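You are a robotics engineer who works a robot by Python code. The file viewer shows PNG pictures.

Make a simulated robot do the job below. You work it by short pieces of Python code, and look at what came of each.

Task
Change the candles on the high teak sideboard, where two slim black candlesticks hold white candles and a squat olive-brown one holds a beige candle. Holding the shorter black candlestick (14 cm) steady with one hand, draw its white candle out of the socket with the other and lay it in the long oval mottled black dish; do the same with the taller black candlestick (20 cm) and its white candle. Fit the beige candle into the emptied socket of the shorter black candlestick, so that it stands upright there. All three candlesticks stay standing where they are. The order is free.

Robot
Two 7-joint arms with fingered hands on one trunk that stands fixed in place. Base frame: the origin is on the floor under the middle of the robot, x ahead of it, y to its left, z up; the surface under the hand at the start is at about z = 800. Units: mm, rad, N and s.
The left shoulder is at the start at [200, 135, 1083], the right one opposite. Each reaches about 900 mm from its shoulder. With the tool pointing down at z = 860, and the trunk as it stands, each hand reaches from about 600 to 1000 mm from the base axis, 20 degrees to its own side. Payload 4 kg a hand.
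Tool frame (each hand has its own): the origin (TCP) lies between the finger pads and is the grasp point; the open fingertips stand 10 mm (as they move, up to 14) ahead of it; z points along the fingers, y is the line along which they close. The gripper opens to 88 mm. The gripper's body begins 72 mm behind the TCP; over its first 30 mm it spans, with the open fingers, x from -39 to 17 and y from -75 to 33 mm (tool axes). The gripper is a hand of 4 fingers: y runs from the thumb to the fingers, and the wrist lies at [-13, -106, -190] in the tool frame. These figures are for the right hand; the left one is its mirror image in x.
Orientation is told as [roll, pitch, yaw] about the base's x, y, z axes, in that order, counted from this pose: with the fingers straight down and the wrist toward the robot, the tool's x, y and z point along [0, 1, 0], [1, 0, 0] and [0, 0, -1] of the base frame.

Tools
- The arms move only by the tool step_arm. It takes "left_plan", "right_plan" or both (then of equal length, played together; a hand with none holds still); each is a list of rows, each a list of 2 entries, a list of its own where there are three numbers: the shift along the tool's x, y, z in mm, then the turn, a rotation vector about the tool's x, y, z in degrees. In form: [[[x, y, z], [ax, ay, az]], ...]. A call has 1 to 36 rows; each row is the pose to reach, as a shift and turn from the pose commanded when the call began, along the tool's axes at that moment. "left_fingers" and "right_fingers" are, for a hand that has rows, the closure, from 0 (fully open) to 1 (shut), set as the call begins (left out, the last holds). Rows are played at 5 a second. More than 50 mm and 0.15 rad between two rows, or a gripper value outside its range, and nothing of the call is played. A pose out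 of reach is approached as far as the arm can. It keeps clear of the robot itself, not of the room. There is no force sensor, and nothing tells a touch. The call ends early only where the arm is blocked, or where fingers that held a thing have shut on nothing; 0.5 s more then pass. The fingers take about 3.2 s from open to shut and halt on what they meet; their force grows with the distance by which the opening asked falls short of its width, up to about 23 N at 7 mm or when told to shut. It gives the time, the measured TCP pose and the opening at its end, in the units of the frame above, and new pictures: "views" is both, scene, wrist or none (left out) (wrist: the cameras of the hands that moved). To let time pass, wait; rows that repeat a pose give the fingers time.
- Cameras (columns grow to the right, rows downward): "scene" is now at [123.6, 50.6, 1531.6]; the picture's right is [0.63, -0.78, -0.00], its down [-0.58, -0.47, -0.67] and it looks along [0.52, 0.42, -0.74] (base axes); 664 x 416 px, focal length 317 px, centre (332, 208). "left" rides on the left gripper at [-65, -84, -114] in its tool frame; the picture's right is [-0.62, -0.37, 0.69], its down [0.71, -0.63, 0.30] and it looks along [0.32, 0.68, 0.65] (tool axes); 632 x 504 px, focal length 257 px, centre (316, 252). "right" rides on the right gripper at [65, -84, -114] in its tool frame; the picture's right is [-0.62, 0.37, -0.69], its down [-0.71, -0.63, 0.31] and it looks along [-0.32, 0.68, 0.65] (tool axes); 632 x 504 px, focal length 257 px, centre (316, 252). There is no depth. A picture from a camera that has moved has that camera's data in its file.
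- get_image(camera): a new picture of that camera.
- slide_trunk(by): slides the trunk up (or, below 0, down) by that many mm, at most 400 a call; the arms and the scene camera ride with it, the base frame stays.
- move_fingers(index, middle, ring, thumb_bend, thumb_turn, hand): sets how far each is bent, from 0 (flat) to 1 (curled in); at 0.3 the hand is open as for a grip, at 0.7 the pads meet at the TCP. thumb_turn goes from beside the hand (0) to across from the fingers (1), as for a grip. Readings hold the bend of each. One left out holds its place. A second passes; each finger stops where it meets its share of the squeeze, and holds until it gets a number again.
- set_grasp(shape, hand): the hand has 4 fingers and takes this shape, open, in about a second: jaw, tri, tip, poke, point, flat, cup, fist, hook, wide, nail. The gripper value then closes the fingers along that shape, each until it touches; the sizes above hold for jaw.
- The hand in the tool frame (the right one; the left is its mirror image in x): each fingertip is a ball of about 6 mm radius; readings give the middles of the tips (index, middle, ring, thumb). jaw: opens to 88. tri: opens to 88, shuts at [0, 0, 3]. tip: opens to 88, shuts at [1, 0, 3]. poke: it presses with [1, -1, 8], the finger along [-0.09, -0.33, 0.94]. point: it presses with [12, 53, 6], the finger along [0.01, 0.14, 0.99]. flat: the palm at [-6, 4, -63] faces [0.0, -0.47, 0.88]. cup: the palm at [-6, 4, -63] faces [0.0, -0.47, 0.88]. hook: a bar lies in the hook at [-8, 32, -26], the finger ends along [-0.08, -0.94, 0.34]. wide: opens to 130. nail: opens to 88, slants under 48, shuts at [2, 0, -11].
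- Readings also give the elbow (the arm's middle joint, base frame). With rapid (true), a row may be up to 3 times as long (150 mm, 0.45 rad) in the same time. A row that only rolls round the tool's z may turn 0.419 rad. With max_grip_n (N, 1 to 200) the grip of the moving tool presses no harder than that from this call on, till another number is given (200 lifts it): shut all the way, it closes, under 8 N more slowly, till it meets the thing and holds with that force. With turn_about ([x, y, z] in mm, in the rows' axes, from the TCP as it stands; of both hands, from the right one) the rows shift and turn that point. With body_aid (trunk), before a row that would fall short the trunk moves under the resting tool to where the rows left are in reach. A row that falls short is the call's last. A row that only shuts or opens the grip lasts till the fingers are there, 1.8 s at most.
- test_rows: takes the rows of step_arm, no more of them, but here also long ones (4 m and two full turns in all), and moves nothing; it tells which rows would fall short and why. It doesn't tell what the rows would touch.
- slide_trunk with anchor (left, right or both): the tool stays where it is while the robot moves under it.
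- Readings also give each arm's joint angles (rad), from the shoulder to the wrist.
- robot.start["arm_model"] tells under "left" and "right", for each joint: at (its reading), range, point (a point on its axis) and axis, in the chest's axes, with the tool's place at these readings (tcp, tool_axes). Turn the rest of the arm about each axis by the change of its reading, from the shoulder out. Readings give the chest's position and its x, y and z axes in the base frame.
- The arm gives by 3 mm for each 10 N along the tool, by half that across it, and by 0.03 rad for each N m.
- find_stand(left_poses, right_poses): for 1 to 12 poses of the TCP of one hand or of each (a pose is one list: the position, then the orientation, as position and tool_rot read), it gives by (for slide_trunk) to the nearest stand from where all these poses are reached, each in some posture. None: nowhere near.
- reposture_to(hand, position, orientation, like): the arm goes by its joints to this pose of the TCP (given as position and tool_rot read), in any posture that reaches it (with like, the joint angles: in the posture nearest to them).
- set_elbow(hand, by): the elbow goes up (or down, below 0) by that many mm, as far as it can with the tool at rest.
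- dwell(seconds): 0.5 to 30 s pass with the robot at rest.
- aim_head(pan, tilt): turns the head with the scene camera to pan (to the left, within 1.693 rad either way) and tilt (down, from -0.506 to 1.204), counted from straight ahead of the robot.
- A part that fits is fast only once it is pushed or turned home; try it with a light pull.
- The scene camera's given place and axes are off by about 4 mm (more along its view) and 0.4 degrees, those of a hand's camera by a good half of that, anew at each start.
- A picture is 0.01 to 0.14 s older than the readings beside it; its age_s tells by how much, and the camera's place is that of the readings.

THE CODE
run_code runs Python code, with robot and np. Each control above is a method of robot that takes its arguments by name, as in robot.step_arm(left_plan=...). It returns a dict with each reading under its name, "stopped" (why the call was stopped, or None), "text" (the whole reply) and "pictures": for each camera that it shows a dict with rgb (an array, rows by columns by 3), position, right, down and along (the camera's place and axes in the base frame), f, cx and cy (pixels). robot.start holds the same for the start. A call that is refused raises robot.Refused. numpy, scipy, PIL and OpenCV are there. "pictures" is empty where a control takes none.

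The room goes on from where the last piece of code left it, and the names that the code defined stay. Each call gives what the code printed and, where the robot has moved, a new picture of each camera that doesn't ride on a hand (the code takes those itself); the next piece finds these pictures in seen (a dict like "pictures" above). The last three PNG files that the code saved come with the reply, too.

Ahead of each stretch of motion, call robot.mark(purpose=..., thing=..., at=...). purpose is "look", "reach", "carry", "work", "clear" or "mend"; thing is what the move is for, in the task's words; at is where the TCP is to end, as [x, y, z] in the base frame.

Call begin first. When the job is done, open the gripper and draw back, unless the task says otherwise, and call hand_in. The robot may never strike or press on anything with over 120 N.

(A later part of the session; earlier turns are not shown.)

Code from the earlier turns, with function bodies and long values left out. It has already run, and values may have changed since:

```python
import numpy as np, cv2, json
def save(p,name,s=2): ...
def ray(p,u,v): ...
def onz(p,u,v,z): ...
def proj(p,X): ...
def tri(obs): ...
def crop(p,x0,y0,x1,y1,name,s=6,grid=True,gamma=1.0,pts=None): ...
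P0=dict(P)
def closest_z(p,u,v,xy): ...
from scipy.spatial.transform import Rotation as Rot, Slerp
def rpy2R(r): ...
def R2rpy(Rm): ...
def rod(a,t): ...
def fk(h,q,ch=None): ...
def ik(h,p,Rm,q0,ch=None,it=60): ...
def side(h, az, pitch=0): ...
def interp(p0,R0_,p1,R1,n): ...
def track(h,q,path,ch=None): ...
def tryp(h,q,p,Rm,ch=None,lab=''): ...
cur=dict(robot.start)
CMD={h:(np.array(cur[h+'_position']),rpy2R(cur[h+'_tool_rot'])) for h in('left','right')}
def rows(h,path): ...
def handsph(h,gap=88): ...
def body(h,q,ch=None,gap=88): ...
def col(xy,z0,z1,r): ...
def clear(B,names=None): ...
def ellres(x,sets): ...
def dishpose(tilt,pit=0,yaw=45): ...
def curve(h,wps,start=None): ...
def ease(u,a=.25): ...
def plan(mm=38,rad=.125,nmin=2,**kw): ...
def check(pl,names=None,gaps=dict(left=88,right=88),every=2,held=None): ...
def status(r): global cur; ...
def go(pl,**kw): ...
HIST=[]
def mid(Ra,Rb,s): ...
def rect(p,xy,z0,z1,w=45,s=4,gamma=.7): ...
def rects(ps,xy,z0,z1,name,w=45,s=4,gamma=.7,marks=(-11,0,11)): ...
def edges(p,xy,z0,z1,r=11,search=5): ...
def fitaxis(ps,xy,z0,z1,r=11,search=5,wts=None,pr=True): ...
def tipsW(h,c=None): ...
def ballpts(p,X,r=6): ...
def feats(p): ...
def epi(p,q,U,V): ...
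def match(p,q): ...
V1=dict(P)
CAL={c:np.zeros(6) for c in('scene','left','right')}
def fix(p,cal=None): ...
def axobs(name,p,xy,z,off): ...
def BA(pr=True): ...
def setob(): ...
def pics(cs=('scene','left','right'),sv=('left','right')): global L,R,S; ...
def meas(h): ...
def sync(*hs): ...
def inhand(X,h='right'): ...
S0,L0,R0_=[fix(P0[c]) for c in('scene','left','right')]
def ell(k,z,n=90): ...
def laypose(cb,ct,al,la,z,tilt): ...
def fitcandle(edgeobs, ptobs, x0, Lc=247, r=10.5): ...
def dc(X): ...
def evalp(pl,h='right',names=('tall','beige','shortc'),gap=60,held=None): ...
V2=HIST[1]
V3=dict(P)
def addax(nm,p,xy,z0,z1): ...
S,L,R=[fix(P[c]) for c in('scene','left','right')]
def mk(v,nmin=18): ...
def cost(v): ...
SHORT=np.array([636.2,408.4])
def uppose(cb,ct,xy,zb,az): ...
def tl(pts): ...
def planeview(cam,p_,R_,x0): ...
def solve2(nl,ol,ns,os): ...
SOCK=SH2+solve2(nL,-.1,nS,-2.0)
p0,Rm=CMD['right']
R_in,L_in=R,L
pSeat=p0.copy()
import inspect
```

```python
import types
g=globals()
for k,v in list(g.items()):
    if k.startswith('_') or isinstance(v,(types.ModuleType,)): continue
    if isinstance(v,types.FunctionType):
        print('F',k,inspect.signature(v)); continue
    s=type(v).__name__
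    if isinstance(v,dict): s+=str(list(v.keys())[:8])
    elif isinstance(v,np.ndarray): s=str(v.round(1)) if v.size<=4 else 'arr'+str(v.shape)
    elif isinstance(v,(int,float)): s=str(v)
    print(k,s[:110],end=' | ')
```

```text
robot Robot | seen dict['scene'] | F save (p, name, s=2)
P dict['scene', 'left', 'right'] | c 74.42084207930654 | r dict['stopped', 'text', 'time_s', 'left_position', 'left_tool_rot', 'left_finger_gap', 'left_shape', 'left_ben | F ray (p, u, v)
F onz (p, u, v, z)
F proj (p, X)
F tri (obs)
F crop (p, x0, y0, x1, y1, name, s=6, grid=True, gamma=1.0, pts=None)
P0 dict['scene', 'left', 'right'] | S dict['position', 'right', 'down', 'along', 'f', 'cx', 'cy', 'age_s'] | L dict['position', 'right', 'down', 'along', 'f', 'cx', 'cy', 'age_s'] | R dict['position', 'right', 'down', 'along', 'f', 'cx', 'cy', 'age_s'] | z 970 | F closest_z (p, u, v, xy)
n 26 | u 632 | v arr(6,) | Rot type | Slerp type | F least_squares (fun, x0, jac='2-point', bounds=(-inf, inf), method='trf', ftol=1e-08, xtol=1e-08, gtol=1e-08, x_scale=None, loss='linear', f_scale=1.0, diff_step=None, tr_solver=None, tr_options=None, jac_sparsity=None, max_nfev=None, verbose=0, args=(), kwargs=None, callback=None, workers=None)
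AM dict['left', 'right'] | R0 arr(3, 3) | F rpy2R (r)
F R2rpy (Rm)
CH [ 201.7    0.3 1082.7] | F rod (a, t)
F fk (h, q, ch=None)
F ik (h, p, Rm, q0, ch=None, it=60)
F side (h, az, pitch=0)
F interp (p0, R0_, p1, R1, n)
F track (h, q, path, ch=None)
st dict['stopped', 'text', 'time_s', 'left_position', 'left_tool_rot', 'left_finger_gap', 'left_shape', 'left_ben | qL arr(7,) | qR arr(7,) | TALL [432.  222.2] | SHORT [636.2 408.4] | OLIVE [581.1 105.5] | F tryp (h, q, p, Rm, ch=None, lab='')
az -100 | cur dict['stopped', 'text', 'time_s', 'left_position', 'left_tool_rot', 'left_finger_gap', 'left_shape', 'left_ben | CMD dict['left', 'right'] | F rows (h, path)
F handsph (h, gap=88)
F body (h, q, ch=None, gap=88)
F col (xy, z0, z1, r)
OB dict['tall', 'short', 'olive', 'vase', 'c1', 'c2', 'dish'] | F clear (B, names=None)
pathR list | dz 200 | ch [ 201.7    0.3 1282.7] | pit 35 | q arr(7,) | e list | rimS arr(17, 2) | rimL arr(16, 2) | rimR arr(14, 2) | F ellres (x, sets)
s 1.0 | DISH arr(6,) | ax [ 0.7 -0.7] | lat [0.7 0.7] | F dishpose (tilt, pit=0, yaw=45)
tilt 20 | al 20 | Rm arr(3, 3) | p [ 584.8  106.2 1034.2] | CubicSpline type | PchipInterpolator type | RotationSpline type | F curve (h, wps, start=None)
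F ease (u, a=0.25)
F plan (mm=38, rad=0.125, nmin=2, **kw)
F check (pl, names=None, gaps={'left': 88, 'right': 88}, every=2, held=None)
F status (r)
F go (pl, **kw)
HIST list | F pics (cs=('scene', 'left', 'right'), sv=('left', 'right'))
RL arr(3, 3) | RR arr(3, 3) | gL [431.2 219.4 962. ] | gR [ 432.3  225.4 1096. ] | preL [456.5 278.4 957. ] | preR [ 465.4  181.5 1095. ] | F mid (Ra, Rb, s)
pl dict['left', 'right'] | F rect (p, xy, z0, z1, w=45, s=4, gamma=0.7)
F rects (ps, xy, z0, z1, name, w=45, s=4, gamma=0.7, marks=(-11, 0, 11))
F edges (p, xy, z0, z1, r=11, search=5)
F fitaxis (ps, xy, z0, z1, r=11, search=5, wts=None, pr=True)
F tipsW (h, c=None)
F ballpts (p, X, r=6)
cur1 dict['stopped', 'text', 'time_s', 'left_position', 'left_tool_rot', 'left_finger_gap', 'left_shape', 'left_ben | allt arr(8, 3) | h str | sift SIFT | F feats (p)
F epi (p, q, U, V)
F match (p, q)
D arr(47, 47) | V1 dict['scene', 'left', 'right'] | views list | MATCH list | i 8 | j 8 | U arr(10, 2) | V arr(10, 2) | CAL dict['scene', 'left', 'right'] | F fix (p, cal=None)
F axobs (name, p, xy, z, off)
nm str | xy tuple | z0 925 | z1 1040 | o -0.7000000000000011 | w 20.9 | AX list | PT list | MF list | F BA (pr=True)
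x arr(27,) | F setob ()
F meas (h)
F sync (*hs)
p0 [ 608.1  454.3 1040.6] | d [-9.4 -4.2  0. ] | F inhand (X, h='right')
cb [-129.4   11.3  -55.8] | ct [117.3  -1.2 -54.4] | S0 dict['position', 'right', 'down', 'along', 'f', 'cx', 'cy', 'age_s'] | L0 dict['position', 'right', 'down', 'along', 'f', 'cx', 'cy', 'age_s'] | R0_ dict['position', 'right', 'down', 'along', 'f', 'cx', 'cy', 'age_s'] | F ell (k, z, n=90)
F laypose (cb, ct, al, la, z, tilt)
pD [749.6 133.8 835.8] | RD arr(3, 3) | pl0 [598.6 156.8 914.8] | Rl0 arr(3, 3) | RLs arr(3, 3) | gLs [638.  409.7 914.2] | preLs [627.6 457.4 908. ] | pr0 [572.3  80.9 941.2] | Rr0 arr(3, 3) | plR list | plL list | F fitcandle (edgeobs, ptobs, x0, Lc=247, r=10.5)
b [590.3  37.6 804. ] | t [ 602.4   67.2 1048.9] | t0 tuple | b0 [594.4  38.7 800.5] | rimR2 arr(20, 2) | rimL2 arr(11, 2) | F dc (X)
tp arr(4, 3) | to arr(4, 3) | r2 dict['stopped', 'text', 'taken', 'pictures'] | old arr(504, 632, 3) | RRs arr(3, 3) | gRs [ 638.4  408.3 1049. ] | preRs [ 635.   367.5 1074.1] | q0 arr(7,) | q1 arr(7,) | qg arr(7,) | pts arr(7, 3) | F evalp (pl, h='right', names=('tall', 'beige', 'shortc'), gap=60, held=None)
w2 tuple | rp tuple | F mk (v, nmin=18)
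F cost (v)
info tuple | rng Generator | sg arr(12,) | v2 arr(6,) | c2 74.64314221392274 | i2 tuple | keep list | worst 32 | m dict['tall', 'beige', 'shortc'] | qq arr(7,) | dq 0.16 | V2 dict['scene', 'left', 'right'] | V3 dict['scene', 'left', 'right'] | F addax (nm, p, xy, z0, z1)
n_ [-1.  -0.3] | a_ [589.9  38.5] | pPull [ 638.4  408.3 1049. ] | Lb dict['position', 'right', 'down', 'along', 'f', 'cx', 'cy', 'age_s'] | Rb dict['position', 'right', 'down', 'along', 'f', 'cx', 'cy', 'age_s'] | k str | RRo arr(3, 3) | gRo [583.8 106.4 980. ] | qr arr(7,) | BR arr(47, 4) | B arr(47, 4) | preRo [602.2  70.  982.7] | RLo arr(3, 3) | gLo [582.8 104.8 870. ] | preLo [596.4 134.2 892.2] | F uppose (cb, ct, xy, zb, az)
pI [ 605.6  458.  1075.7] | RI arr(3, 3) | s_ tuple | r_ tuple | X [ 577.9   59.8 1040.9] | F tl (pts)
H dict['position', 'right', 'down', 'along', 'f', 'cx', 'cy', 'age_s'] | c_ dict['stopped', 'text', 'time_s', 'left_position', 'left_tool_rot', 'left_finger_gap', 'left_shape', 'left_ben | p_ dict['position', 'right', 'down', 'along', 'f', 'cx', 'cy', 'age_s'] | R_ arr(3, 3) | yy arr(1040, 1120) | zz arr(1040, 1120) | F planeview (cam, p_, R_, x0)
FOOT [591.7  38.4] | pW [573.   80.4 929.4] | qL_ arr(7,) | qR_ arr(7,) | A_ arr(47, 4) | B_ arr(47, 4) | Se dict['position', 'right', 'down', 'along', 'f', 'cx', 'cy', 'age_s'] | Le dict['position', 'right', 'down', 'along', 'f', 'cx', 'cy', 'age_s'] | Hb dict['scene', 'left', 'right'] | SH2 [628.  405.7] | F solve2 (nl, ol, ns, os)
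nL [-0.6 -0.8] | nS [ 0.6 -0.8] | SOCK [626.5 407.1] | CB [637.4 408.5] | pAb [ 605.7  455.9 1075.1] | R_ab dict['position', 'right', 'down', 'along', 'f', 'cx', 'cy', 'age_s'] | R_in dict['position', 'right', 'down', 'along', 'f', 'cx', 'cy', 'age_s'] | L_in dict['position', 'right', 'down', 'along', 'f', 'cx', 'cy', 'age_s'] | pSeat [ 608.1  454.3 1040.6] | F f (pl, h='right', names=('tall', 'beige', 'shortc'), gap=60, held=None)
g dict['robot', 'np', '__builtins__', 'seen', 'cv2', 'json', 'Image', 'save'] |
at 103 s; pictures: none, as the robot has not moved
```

```python
Ps=[fix(P0[k],CAL[k]) if False else None for k in P0] 
try:
    S_0=fix(P0['scene'],CAL['scene']); L_0=fix(P0['left'],CAL['left']); R_0=fix(P0['right'],CAL['right'])
except Exception as e: print(e)
print(S0['position'],S_0['position'],L0['position'],L_0['position'])
for nm_,VV in (('V1',V1),('V2',V2),('V3',V3)):
    print(nm_,[ (k,np.round(VV[k]['position'])) for k in VV])
print(len(HIST), type(HIST[0]))
rects([S_0,L_0,R_0,fix(V1['left'],CAL['left']),fix(V2['right'],CAL['right'])],SHORT,1100,1200,'a.png',s=6,w=20,marks=(-10,0,10),gamma=.8)
rects([S,R],SOCK,1100,1200,'b.png',s=6,w=20,marks=(-10,0,10),gamma=.8)
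```

```text
The truth value of an array with more than one element is ambiguous. Use a.any() or a.all()
Traceback (most recent call last):
  File "code78", line 5, in <module>
    print(S0['position'],S_0['position'],L0['position'],L_0['position'])
                         ^^^
NameError: name 'S_0' is not defined
at 103 s; pictures: none, as the robot has not moved
```

```python
for i in (1,2,3,4,12,13,14,15,20,21,22,40,41,42,43,44):
    c_=HIST[i]['left'].get('cur')
    if c_: print(i,c_['time_s'],'R',c_['right_position'],c_['right_tool_rot'],c_['right_finger_gap'],'L',c_['left_position'],c_['left_finger_gap'])
print(HIST[45]['scene']['position'],S['position'])
rects([fix(P0['scene']),fix(P0['left']),fix(HIST[11]['right']),fix(HIST[12]['right']),fix(HIST[42]['right']),fix(HIST[42]['scene'])],(634,408),1100,1200,'a.png',s=6,w=20,marks=(-10,0,10),gamma=.8)
```

```text
1 6.4 R [429.9, 220.5, 1097.0] [1.565, 0.0, 0.635] 58.9 L [431.9, 219.3, 962.6] 64.0
2 8.9 R [430.3, 220.2, 1096.9] [1.565, 0.0, 0.635] 58.9 L [431.7, 219.4, 962.5] 19.5
3 11.0 R [433.2, 225.8, 1095.4] [1.573, -0.005, 0.624] 10.9 L [431.7, 219.3, 962.5] 18.2
4 13.1 R [434.6, 227.8, 1144.5] [1.573, -0.005, 0.627] 10.5 L [431.8, 219.5, 962.5] 18.2
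12 33.4 R [637.7, 411.7, 1049.1] [1.522, 0.003, -0.108] 43.7 L [637.3, 410.4, 916.5] 28.1
13 35.3 R [640.1, 407.1, 1048.8] [1.516, -0.004, -0.099] 15.3 L [637.5, 410.7, 916.5] 25.2
14 36.2 R [639.9, 408.0, 1052.5] [1.516, -0.002, -0.099] 13.6 L [637.5, 410.7, 916.5] 25.2
15 38.2 R [640.3, 406.8, 1100.2] [1.516, -0.002, -0.099] 13.6 L [637.4, 410.7, 916.5] 25.1
20 57.6 R [583.6, 108.3, 979.6] [1.557, -0.001, 0.441] 42.2 L [582.7, 103.6, 870.2] 30.7
21 59.5 R [586.4, 106.7, 980.9] [1.557, -0.001, 0.441] 12.5 L [582.7, 103.8, 870.0] 30.1
22 61.7 R [585.0, 105.9, 1034.2] [1.557, -0.001, 0.441] 11.5 L [582.6, 103.5, 869.9] 30.2
40 98.0 R [608.8, 456.0, 1067.0] [1.582, 0.055, 0.311] 32.9 L [629.1, 405.9, 913.0] 33.6
41 100.1 R [608.2, 456.8, 1044.5] [1.579, 0.051, 0.312] 32.9 L [629.0, 406.0, 913.1] 31.9
42 100.8 R [608.7, 455.1, 1043.9] [1.576, 0.051, 0.309] 32.9 L [629.0, 406.0, 913.0] 31.9
43 102.1 R [608.7, 454.4, 1046.1] [1.58, 0.056, 0.31] 32.9 L [629.1, 406.0, 913.1] 31.9
44 103.2 R [608.4, 454.9, 1048.7] [1.58, 0.056, 0.31] 32.9 L [629.1, 406.0, 913.0] 31.9
[ 124.4   51.5 1530.8] [ 118.11   52.6  1534.98]
n [ 0.57 -0.82] dist 628.0
n [ 0.01 -1.  ] dist 321.0
n [ 0.83 -0.56] dist 172.0
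n [ 0.73 -0.68] dist 135.0
n [ 0.79 -0.62] dist 111.0
n [ 0.57 -0.82] dist 627.0
at 103 s; pictures: a.png
```

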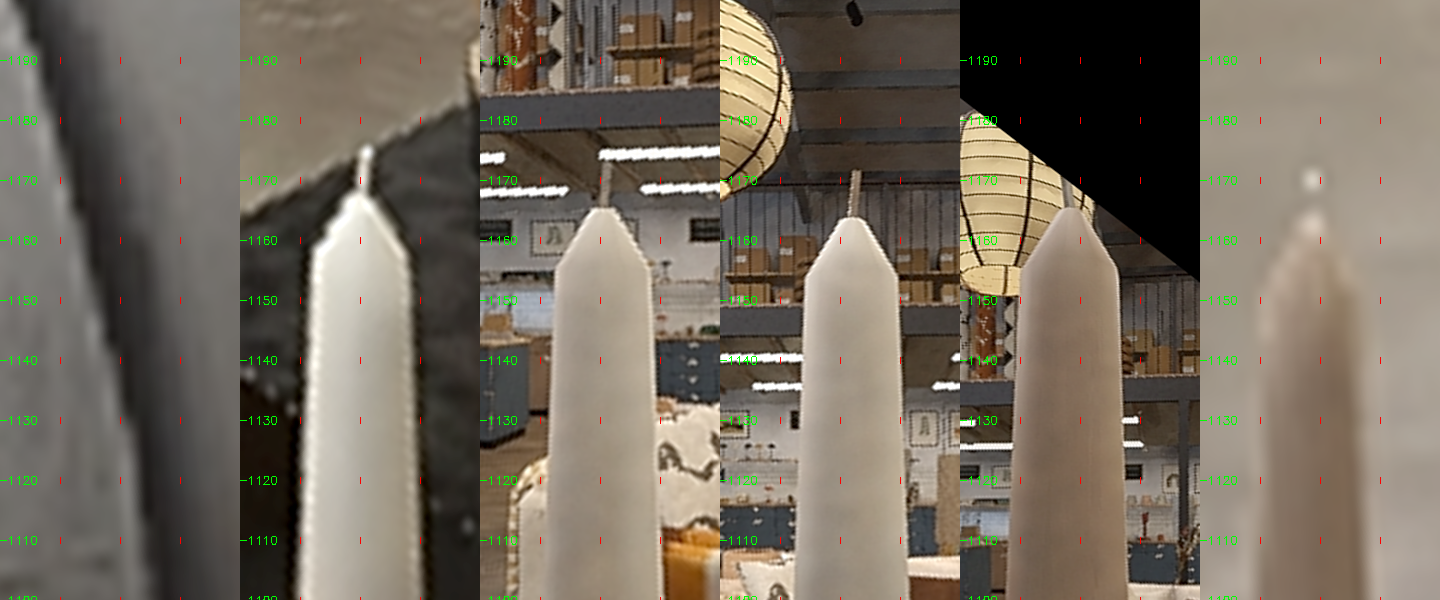

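```python
rects([fix(HIST[i]['left']) for i in (41,42,43,44)],SOCK,925,960,'a.png',s=12,w=19,marks=(-10,0,10),gamma=.45)
rects([fix(HIST[i]['left']) for i in (12,13,14)],SHORT,925,960,'b.png',s=12,w=22,marks=(-10,0,10),gamma=.45)
```

```text
n [-0.65 -0.76] dist 126.0
n [-0.65 -0.76] dist 126.0
n [-0.65 -0.76] dist 126.0
n [-0.65 -0.76] dist 126.0
n [-0.71 -0.71] dist 140.0
n [-0.71 -0.71] dist 140.0
n [-0.71 -0.71] dist 140.0
at 103 s; pictures: a.png, b.png
```

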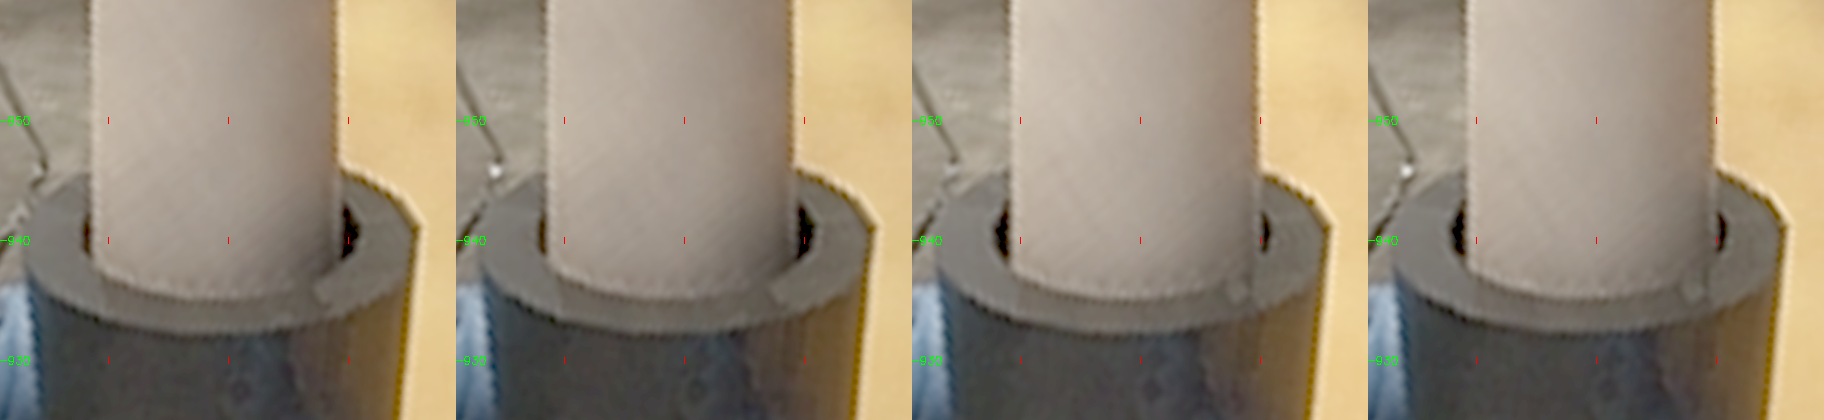

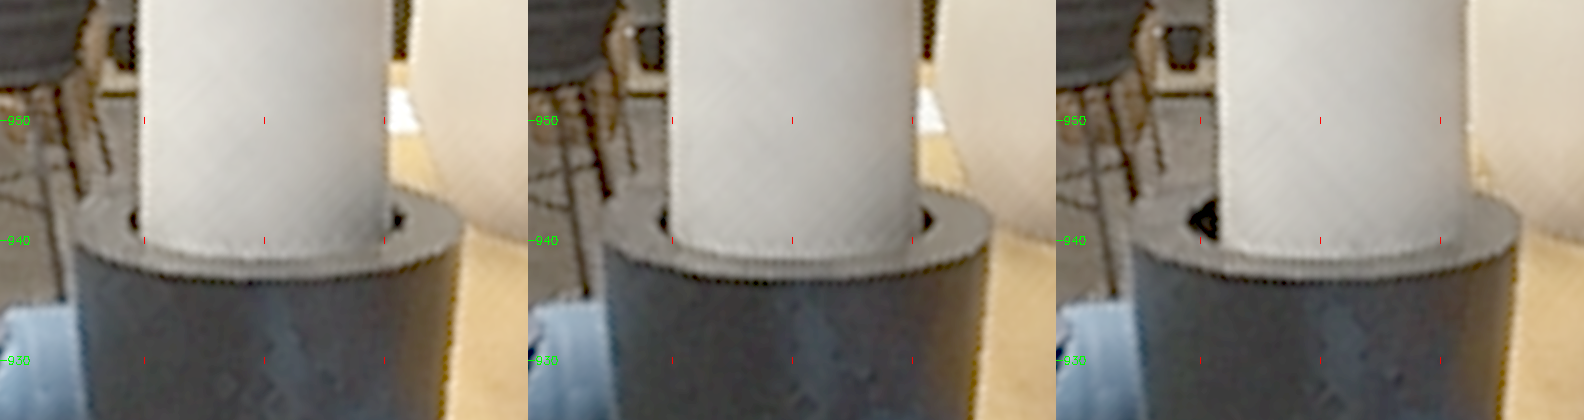

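```python
Rc=CMD['right'][1]
for i in (36,37,38,39,40,41,42,43,44):
    c_=HIST[i]['left']['cur']
    Ri=rpy2R(c_['right_tool_rot'])
    print(i,c_['time_s'],'d tool vs pSeat',(Rc.T@(np.array(c_['right_position'])-pSeat)).round(1),'rot',Rot.from_matrix(Rc.T@Ri).as_rotvec().round(4)*1000,c_['right_bend'],c_['chest position'])
print(Rc.round(3), np.abs(Rc-Rm).max())
# slip of candle in hand: tip in right camera
import PIL.Image as I
ims=[HIST[i]['right']['rgb'][0:90,140:260] for i in (36,40,41,42,43,44)]
I.fromarray(np.concatenate(ims,1)).resize((720*2,180)).save('a.png')
```

```text
36 94.0 d tool vs pSeat [34.3 -4.   2.2] rot [0. 0. 0.] [0.78, 0.99, 0.98, 0.22, 1.0] [201.6, 0.6, 1083.8]
37 95.6 d tool vs pSeat [29.7 -2.7  4.2] rot [-3.  -4.8 -2. ] [0.78, 0.99, 0.98, 0.22, 1.0] [201.5, 0.5, 1083.9]
38 96.4 d tool vs pSeat [30.6 -1.5  3.5] rot [-3.   2.2  3. ] [0.78, 0.99, 0.98, 0.22, 1.0] [201.4, 0.8, 1081.6]
39 97.0 d tool vs pSeat [30.5  0.5  2.7] rot [-3.   7.2  4. ] [0.78, 0.99, 0.98, 0.22, 1.0] [201.4, 0.7, 1081.7]
40 98.0 d tool vs pSeat [26.4 -0.2  1.5] rot [-2.   6.1  2. ] [0.78, 0.99, 0.98, 0.22, 1.0] [201.4, 0.7, 1081.7]
41 100.1 d tool vs pSeat [3.9 0.7 2.4] rot [-1.   3.1 -2. ] [0.78, 0.99, 0.98, 0.22, 1.0] [201.3, 0.7, 1081.8]
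42 100.8 d tool vs pSeat [3.3 0.7 0.6] rot [-4.   0.2 -2. ] [0.78, 0.99, 0.98, 0.22, 1.0] [201.2, 0.6, 1081.9]
43 102.1 d tool vs pSeat [ 5.5  0.3 -0.1] rot [-3.   4.2  3. ] [0.78, 0.99, 0.98, 0.22, 1.0] [201.4, 0.8, 1081.7]
44 103.2 d tool vs pSeat [8.1 0.1 0.5] rot [-3.   4.2  3. ] [0.78, 0.99, 0.98, 0.22, 1.0] [201.4, 0.8, 1081.7]
[[ 0.05  0.95 -0.31]
 [ 0.01  0.31  0.95]
 [ 1.   -0.05  0.01]] 0.0
at 103 s; pictures: a.png
```

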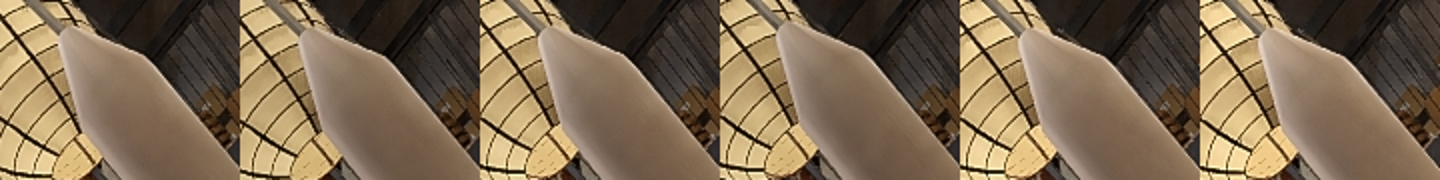

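```python
pUp=pSeat+np.array([0,0,35.5])
robot.mark(purpose='work',thing='beige candle',at=[float(a) for a in pUp])
p_now=CMD['right'][0].copy()
r=go({'right':[(p_now+(pUp-p_now)*s,Rm) for s in (0.2,0.5,0.8,1.0)]})
pics(sv=())
rects([S,L],SOCK,920,985,'a.png',s=15,w=22,marks=(-10,0,10),gamma=.5)
```

```text
t 104.4 stopped None chest [201.4, 0.7, 1081.7]
left [629.1 405.9 913. ] err [ 0.3 -1.6 -1.3] [-0.16  0.26  0.11] gap 31.9 q [ 1.12  1.13  0.2   1.53  1.23  1.37 -1.17] elb [357.6, 439.5, 1203.1]
    tips [[-5.2, 22.2, 4.3], [9.9, 23.2, 4.3], [23.6, 23.2, -0.6], [0.0, -23.3, 2.4]] [0.55, 0.54, 0.55, 0.55, 1.0]
right [ 607.4  456.2 1076.4] err [-0.7  1.9  0.3] [ 0.17  0.23 -0.18] gap 32.9 q [-0.33  0.99  0.73  1.62  2.57  0.7  -1.71] elb [495.3, -12.1, 1255.9]
    tips [[3.8, -10.7, -8.6], [-8.6, -4.8, -47.2], [-22.4, -6.7, -50.1], [-7.7, -56.3, -1.3]] [0.78, 0.99, 0.98, 0.22, 1.0]
n [ 0.57 -0.82] dist 620.0
n [-0.65 -0.76] dist 126.0
at 104 s; pictures: scene, a.png
```

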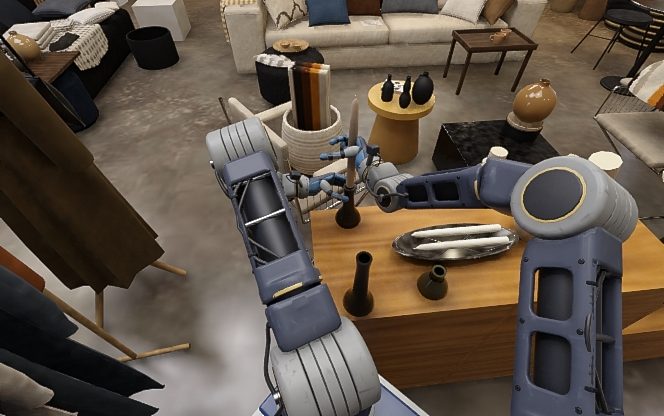

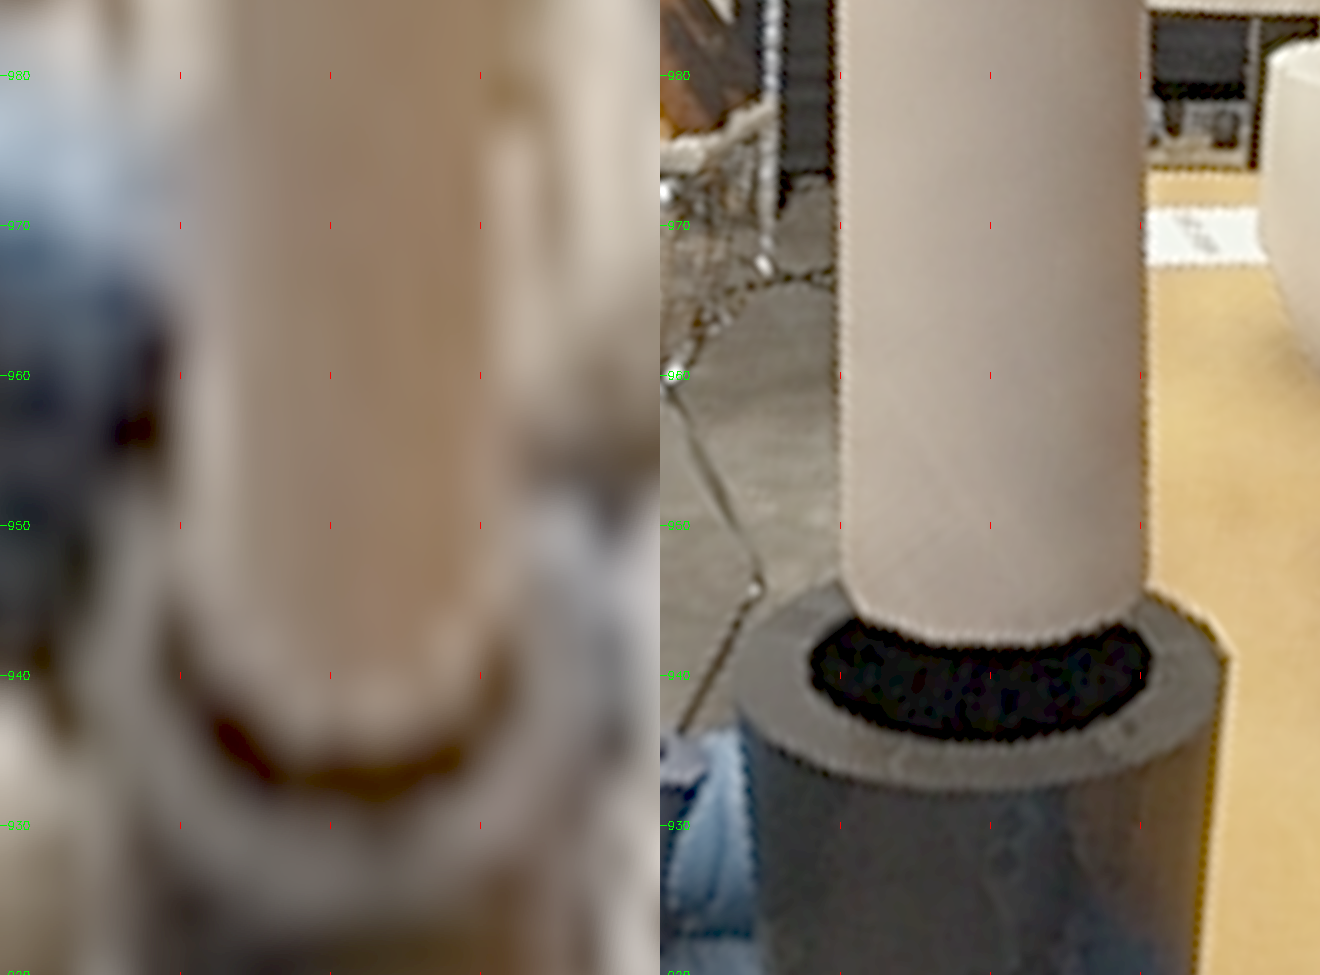

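```python
dxy=np.array([0.45,0.55,0])
pIn=pSeat+dxy+np.array([0,0,25.5])
pHome=pSeat+dxy+np.array([0,0,-4.0])
robot.mark(purpose='work',thing='beige candle',at=[float(a) for a in pSeat+dxy+np.array([0,0,3.5])])
p_now=CMD['right'][0].copy()
r=go({'right':[(p_now+dxy+np.array([0,0,-3]),Rm),(p_now+dxy+np.array([0,0,-6.5]),Rm),(pIn,Rm)]})
pics(sv=())
rects([S,L],SOCK,920,985,'a.png',s=15,w=22,marks=(-10,0,10),gamma=.5)
```

```text
t 105.4 stopped None chest [201.4, 0.7, 1081.8]
left [629.1 406.  913. ] err [ 0.3 -1.5 -1.3] [-0.16  0.26  0.11] gap 31.6 q [ 1.12  1.13  0.2   1.53  1.23  1.37 -1.17] elb [357.6, 439.5, 1203.1]
    tips [[-5.2, 22.2, 4.3], [9.9, 23.2, 4.3], [23.6, 23.2, -0.6], [0.0, -23.3, 2.4]] [0.55, 0.54, 0.55, 0.55, 1.0]
right [ 608.8  457.7 1065.7] err [ 0.3  2.8 -0.4] [ 0.18  0.18 -0.13] gap 32.9 q [-0.33  1.02  0.74  1.61  2.57  0.7  -1.73] elb [495.5, -9.6, 1248.0]
    tips [[3.8, -10.7, -8.6], [-8.6, -4.8, -47.2], [-22.2, -6.3, -49.9], [-7.7, -56.3, -1.3]] [0.78, 0.99, 0.98, 0.22, 1.0]
n [ 0.57 -0.82] dist 620.0
n [-0.65 -0.76] dist 126.0
at 105 s; pictures: scene, a.png
```

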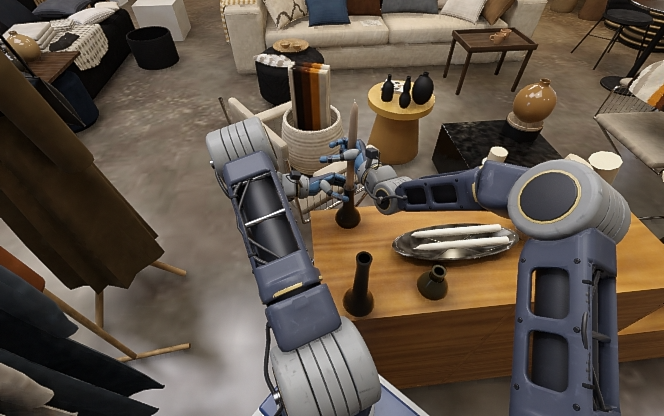

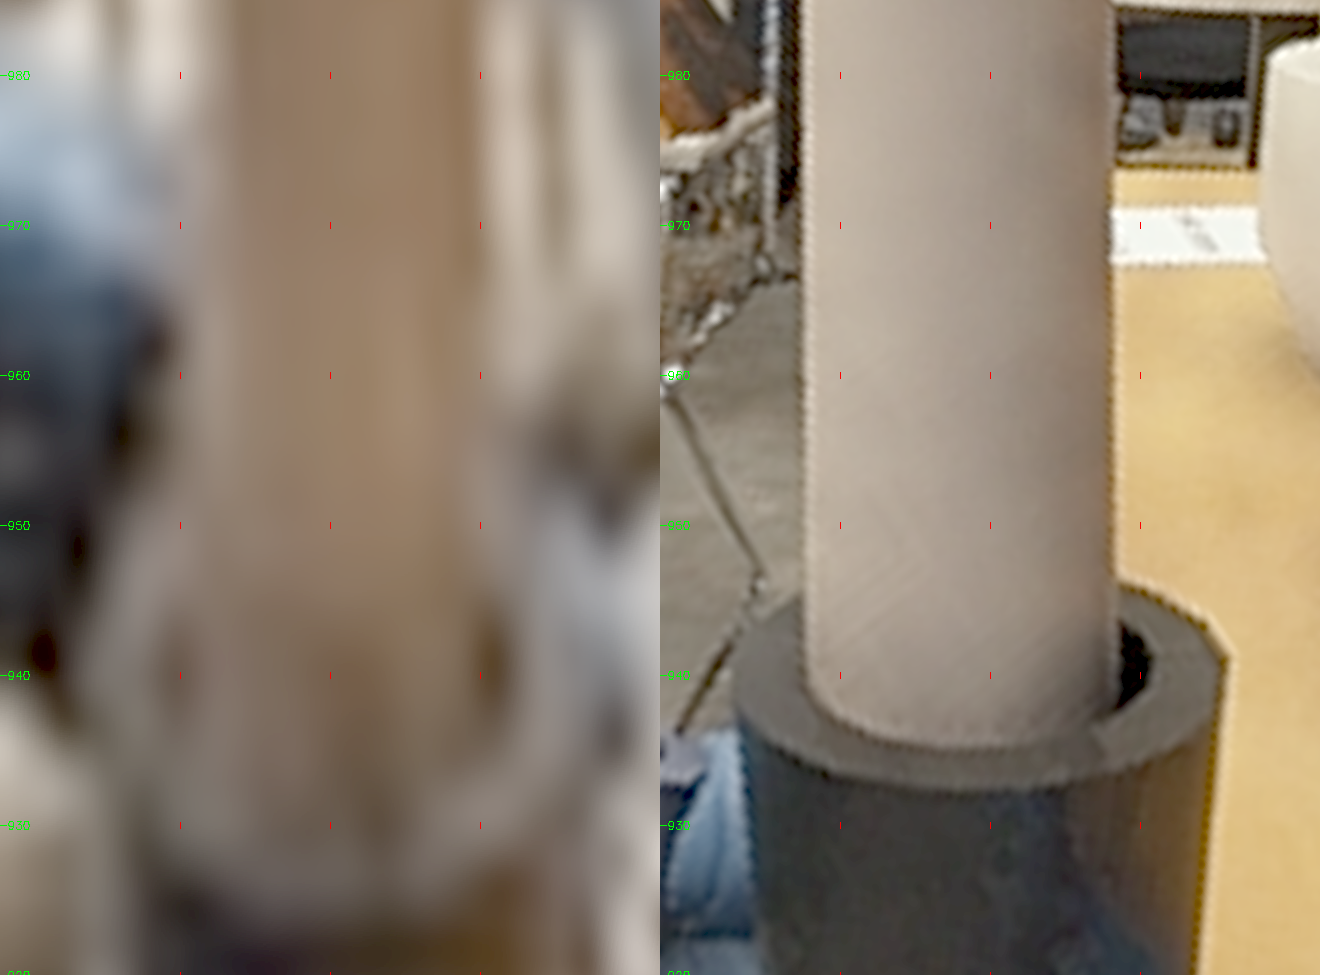

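```python
ims=[HIST[i]['right']['rgb'][0:70,150:240] for i in (44,-2,-1)]
I.fromarray(np.concatenate(ims,1)).resize((270*5,350),I.BICUBIC).save('a.png')
rects([fix(HIST[i]['left']) for i in (39,40,-2,-1)],SOCK,925,960,'b.png',s=12,w=19,marks=(-10,0,10),gamma=.45)
```

```text
n [-0.65 -0.76] dist 126.0
n [-0.65 -0.76] dist 126.0
n [-0.65 -0.76] dist 126.0
n [-0.65 -0.76] dist 126.0
at 105 s; pictures: a.png, b.png
```

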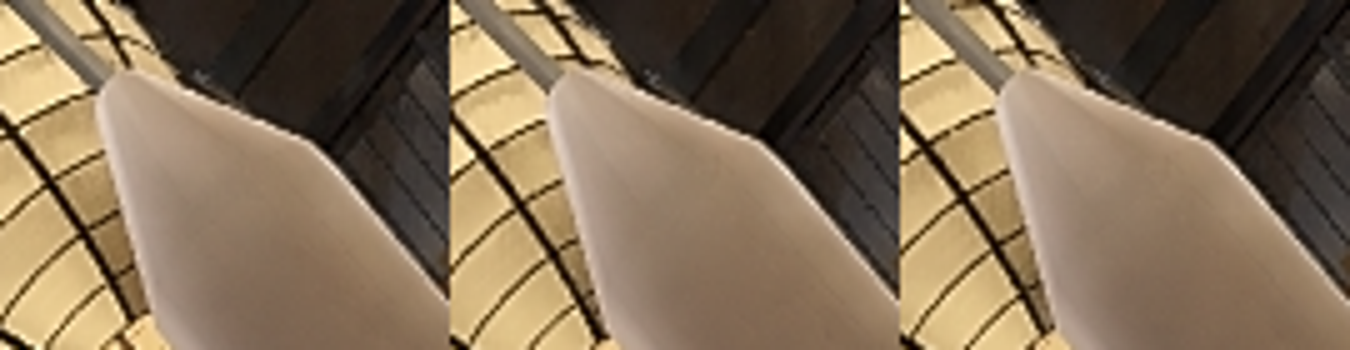

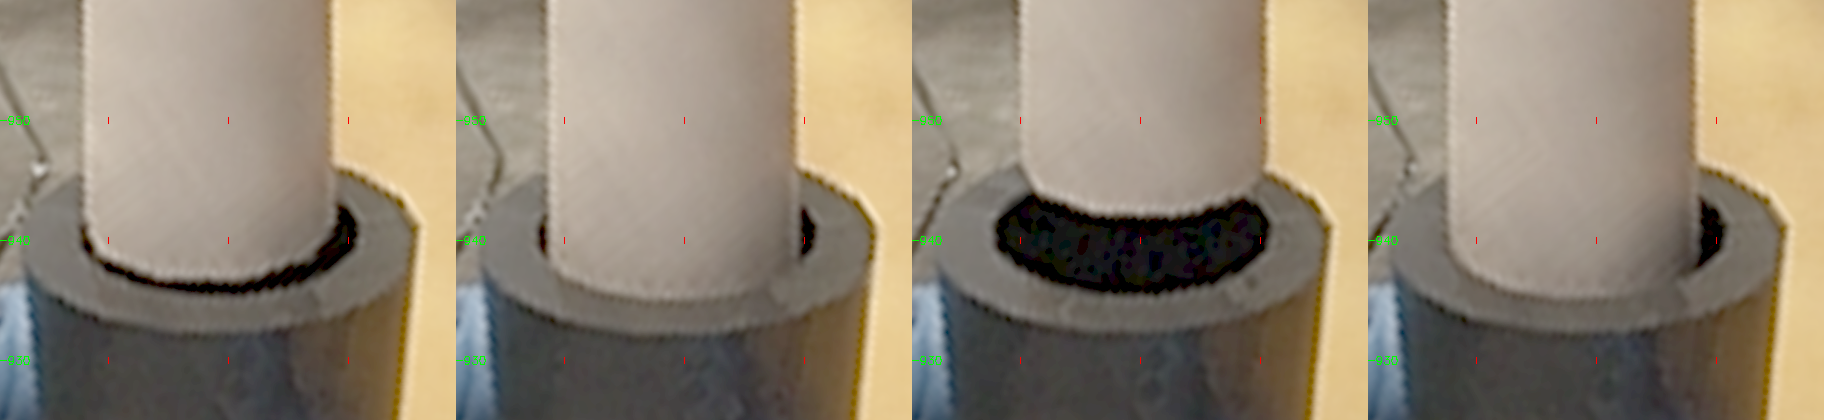

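```python
dxy=np.array([-0.4,-0.5,0])
def Rp(a): return Rm@Rot.from_rotvec([0,a,0]).as_matrix()
path=[(pSeat+dxy+np.array([0,0,dz]),Rp(a)) for dz,a in ((20,0),(13,0),(7,0),(3,0),(0,0.005),(-2.2,0.009),(-3.5,0.011))]
r=go({'right':path})
pics(sv=())
rects([S,L],SOCK,920,985,'a.png',s=15,w=22,marks=(-10,0,10),gamma=.5)
ims=[HIST[i]['right']['rgb'][0:70,150:240] for i in (44,-2,-1)]
I.fromarray(np.concatenate(ims,1)).resize((270*5,350),I.BICUBIC).save('b.png')
```

```text
t 107.1 stopped None chest [201.0, 0.5, 1082.1]
left [629.  406.1 913.1] err [ 0.2 -1.4 -1.2] [-0.05  0.28  0.11] gap 31.0 q [ 1.12  1.13  0.2   1.52  1.23  1.37 -1.17] elb [357.6, 439.5, 1203.1]
    tips [[-5.2, 22.2, 4.3], [9.9, 23.2, 4.3], [23.6, 23.2, -0.6], [0.0, -23.3, 2.4]] [0.55, 0.54, 0.55, 0.56, 1.0]
right [ 608.1  455.8 1043.9] err [0.4 2.  6.8] [-0.46 -0.63 -0.26] gap 32.7 q [-0.34  1.05  0.71  1.61  2.56  0.74 -1.75] elb [499.4, -1.9, 1235.2]
    tips [[3.8, -10.7, -8.6], [-8.6, -4.8, -47.2], [-22.3, -6.4, -49.5], [-7.7, -56.3, -1.3]] [0.78, 0.99, 0.98, 0.22, 1.0]
n [ 0.57 -0.82] dist 621.0
n [-0.65 -0.76] dist 126.0
at 107 s; pictures: scene, a.png, b.png
```

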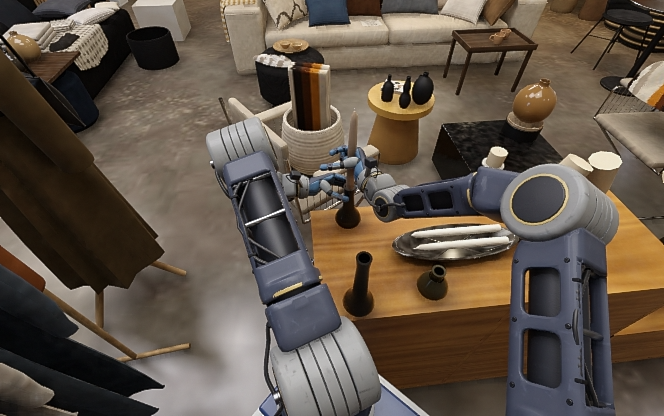

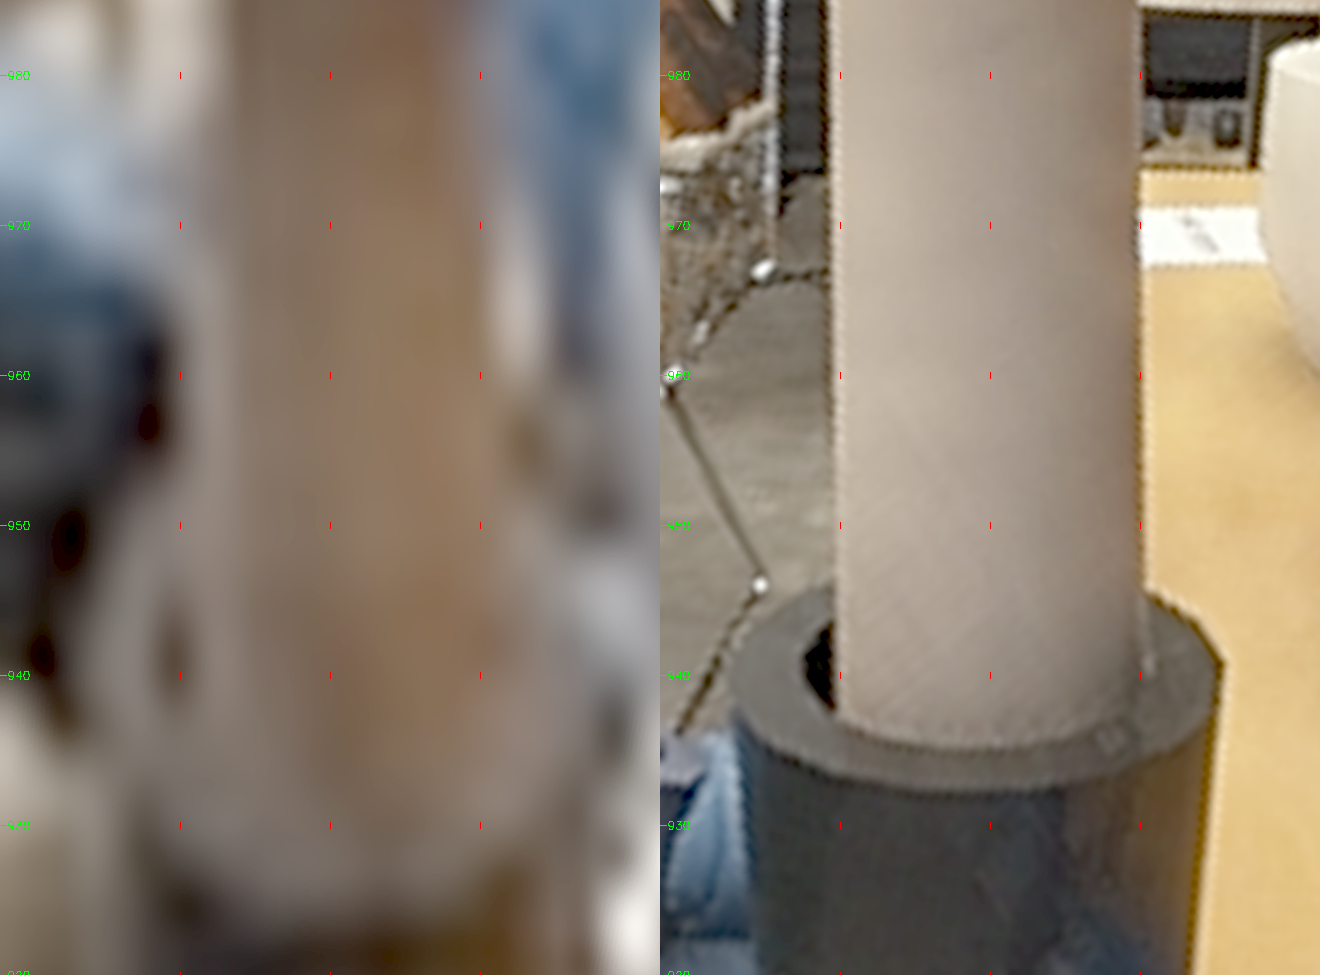

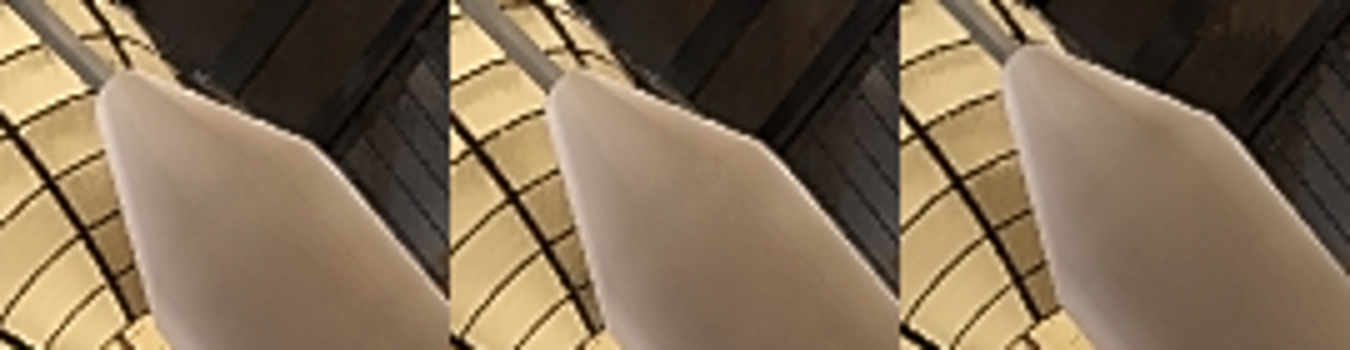

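```python
pN=pSeat+np.array([-0.2,-0.3,4.3])
r=go({'right':[(pSeat+dxy+np.array([0,0,1.0]),Rp(0.004)),(pN,Rm)]})
pics(sv=())
rects([fix(HIST[i]['left']) for i in (44,-2,-1)],SOCK,925,985,'b.png',s=12,w=19,marks=(-10,0,10),gamma=.45)
ims=[HIST[i]['right']['rgb'][0:70,150:240] for i in (44,-2,-1)]
I.fromarray(np.concatenate(ims,1)).resize((270*5,350),I.BICUBIC).save('a.png')
```

```text
t 107.8 stopped None chest [201.3, 0.8, 1081.6]
left [629.2 406.1 913. ] err [ 0.4 -1.4 -1.3] [-0.17  0.32  0.11] gap 30.9 q [ 1.12  1.13  0.2   1.52  1.23  1.37 -1.17] elb [357.6, 439.5, 1203.1]
    tips [[-5.2, 22.2, 4.3], [9.9, 23.2, 4.3], [23.6, 23.2, -0.6], [0.0, -23.3, 2.4]] [0.55, 0.54, 0.55, 0.56, 1.0]
right [ 608.9  455.3 1044.9] err [1.  1.3 0. ] [-0.05 -0.02 -0.28] gap 32.7 q [-0.34  1.05  0.71  1.61  2.56  0.74 -1.74] elb [500.2, -3.0, 1235.6]
    tips [[3.8, -10.7, -8.6], [-8.6, -4.8, -47.2], [-22.3, -6.4, -49.5], [-7.7, -56.3, -1.3]] [0.78, 0.99, 0.98, 0.22, 1.0]
n [-0.65 -0.76] dist 126.0
n [-0.65 -0.76] dist 126.0
n [-0.65 -0.76] dist 126.0
at 108 s; pictures: scene, b.png, a.png
```

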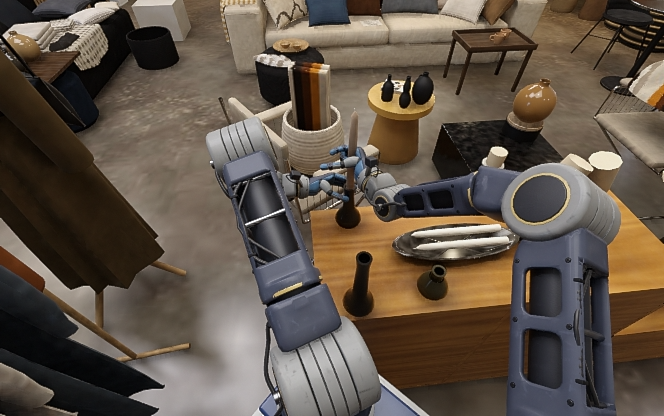

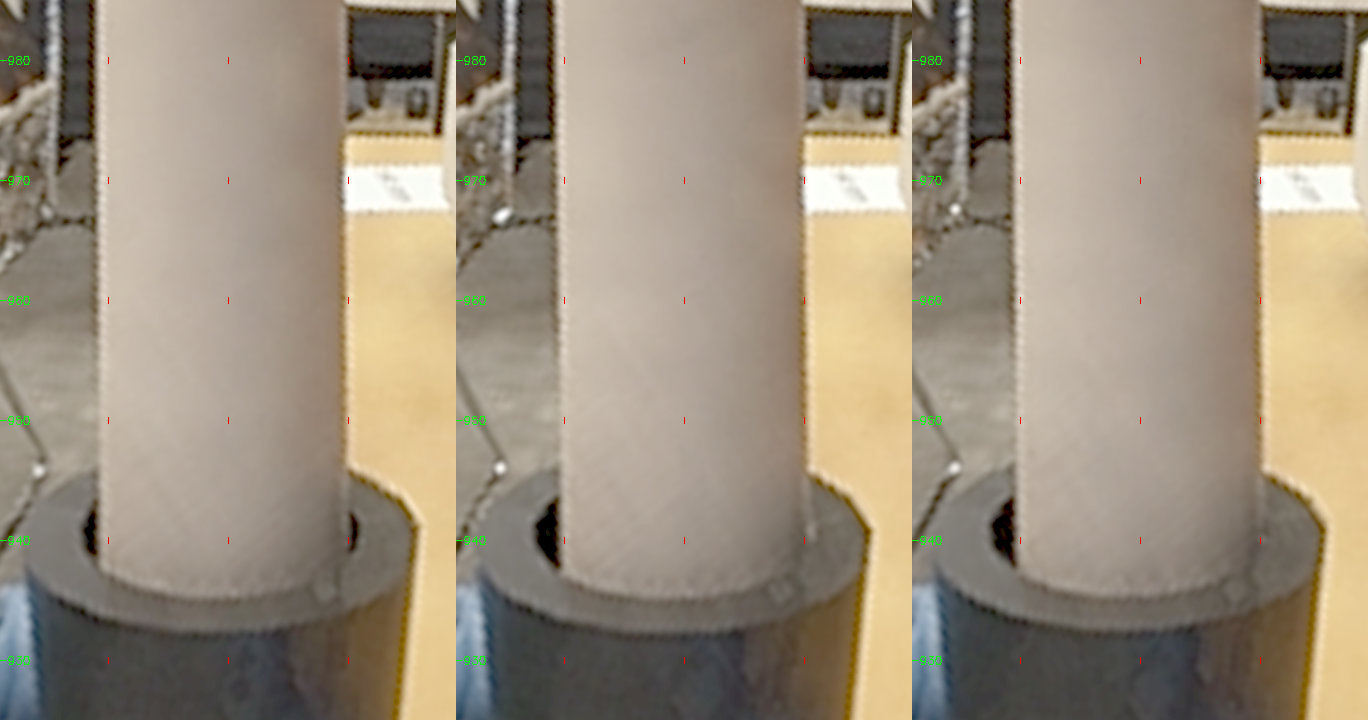

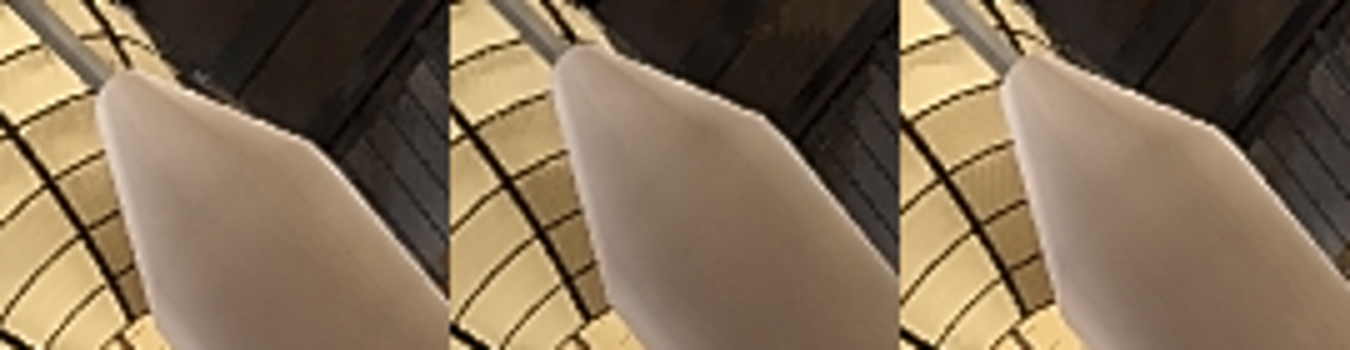

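```python
r=go({'right':[(pN+np.array([0,0,1.1]),Rm),(pN+np.array([0,0,2.2]),Rm)]})
pics(sv=())
rects([fix(HIST[i]['left']) for i in (-3,-2,-1)],SOCK,925,985,'b.png',s=12,w=19,marks=(-10,0,10),gamma=.45)
ims=[HIST[i]['right']['rgb'][0:70,150:240] for i in (-3,-2,-1)]
I.fromarray(np.concatenate(ims,1)).resize((270*5,350),I.BICUBIC).save('a.png')
```

```text
t 108.7 stopped None chest [201.4, 0.7, 1081.8]
left [629.1 405.9 913.1] err [ 0.3 -1.6 -1.2] [-0.16  0.26  0.11] gap 33.1 q [ 1.12  1.13  0.2   1.53  1.23  1.37 -1.17] elb [357.6, 439.5, 1203.1]
    tips [[-5.2, 22.2, 4.3], [9.9, 23.2, 4.3], [23.6, 23.2, -0.6], [0.9, -23.1, 2.7]] [0.55, 0.54, 0.55, 0.53, 1.0]
right [ 607.5  456.5 1047.5] err [-0.4  2.5  0.4] [ 0.24  0.2  -0.3 ] gap 32.7 q [-0.34  1.04  0.71  1.61  2.56  0.74 -1.74] elb [499.7, -1.3, 1236.2]
    tips [[3.8, -10.7, -8.6], [-8.6, -4.8, -47.2], [-22.6, -5.0, -49.8], [-7.7, -56.3, -1.3]] [0.78, 0.99, 0.98, 0.22, 1.0]
n [-0.65 -0.76] dist 126.0
n [-0.65 -0.76] dist 126.0
n [-0.65 -0.76] dist 126.0
at 109 s; pictures: scene, b.png, a.png
```

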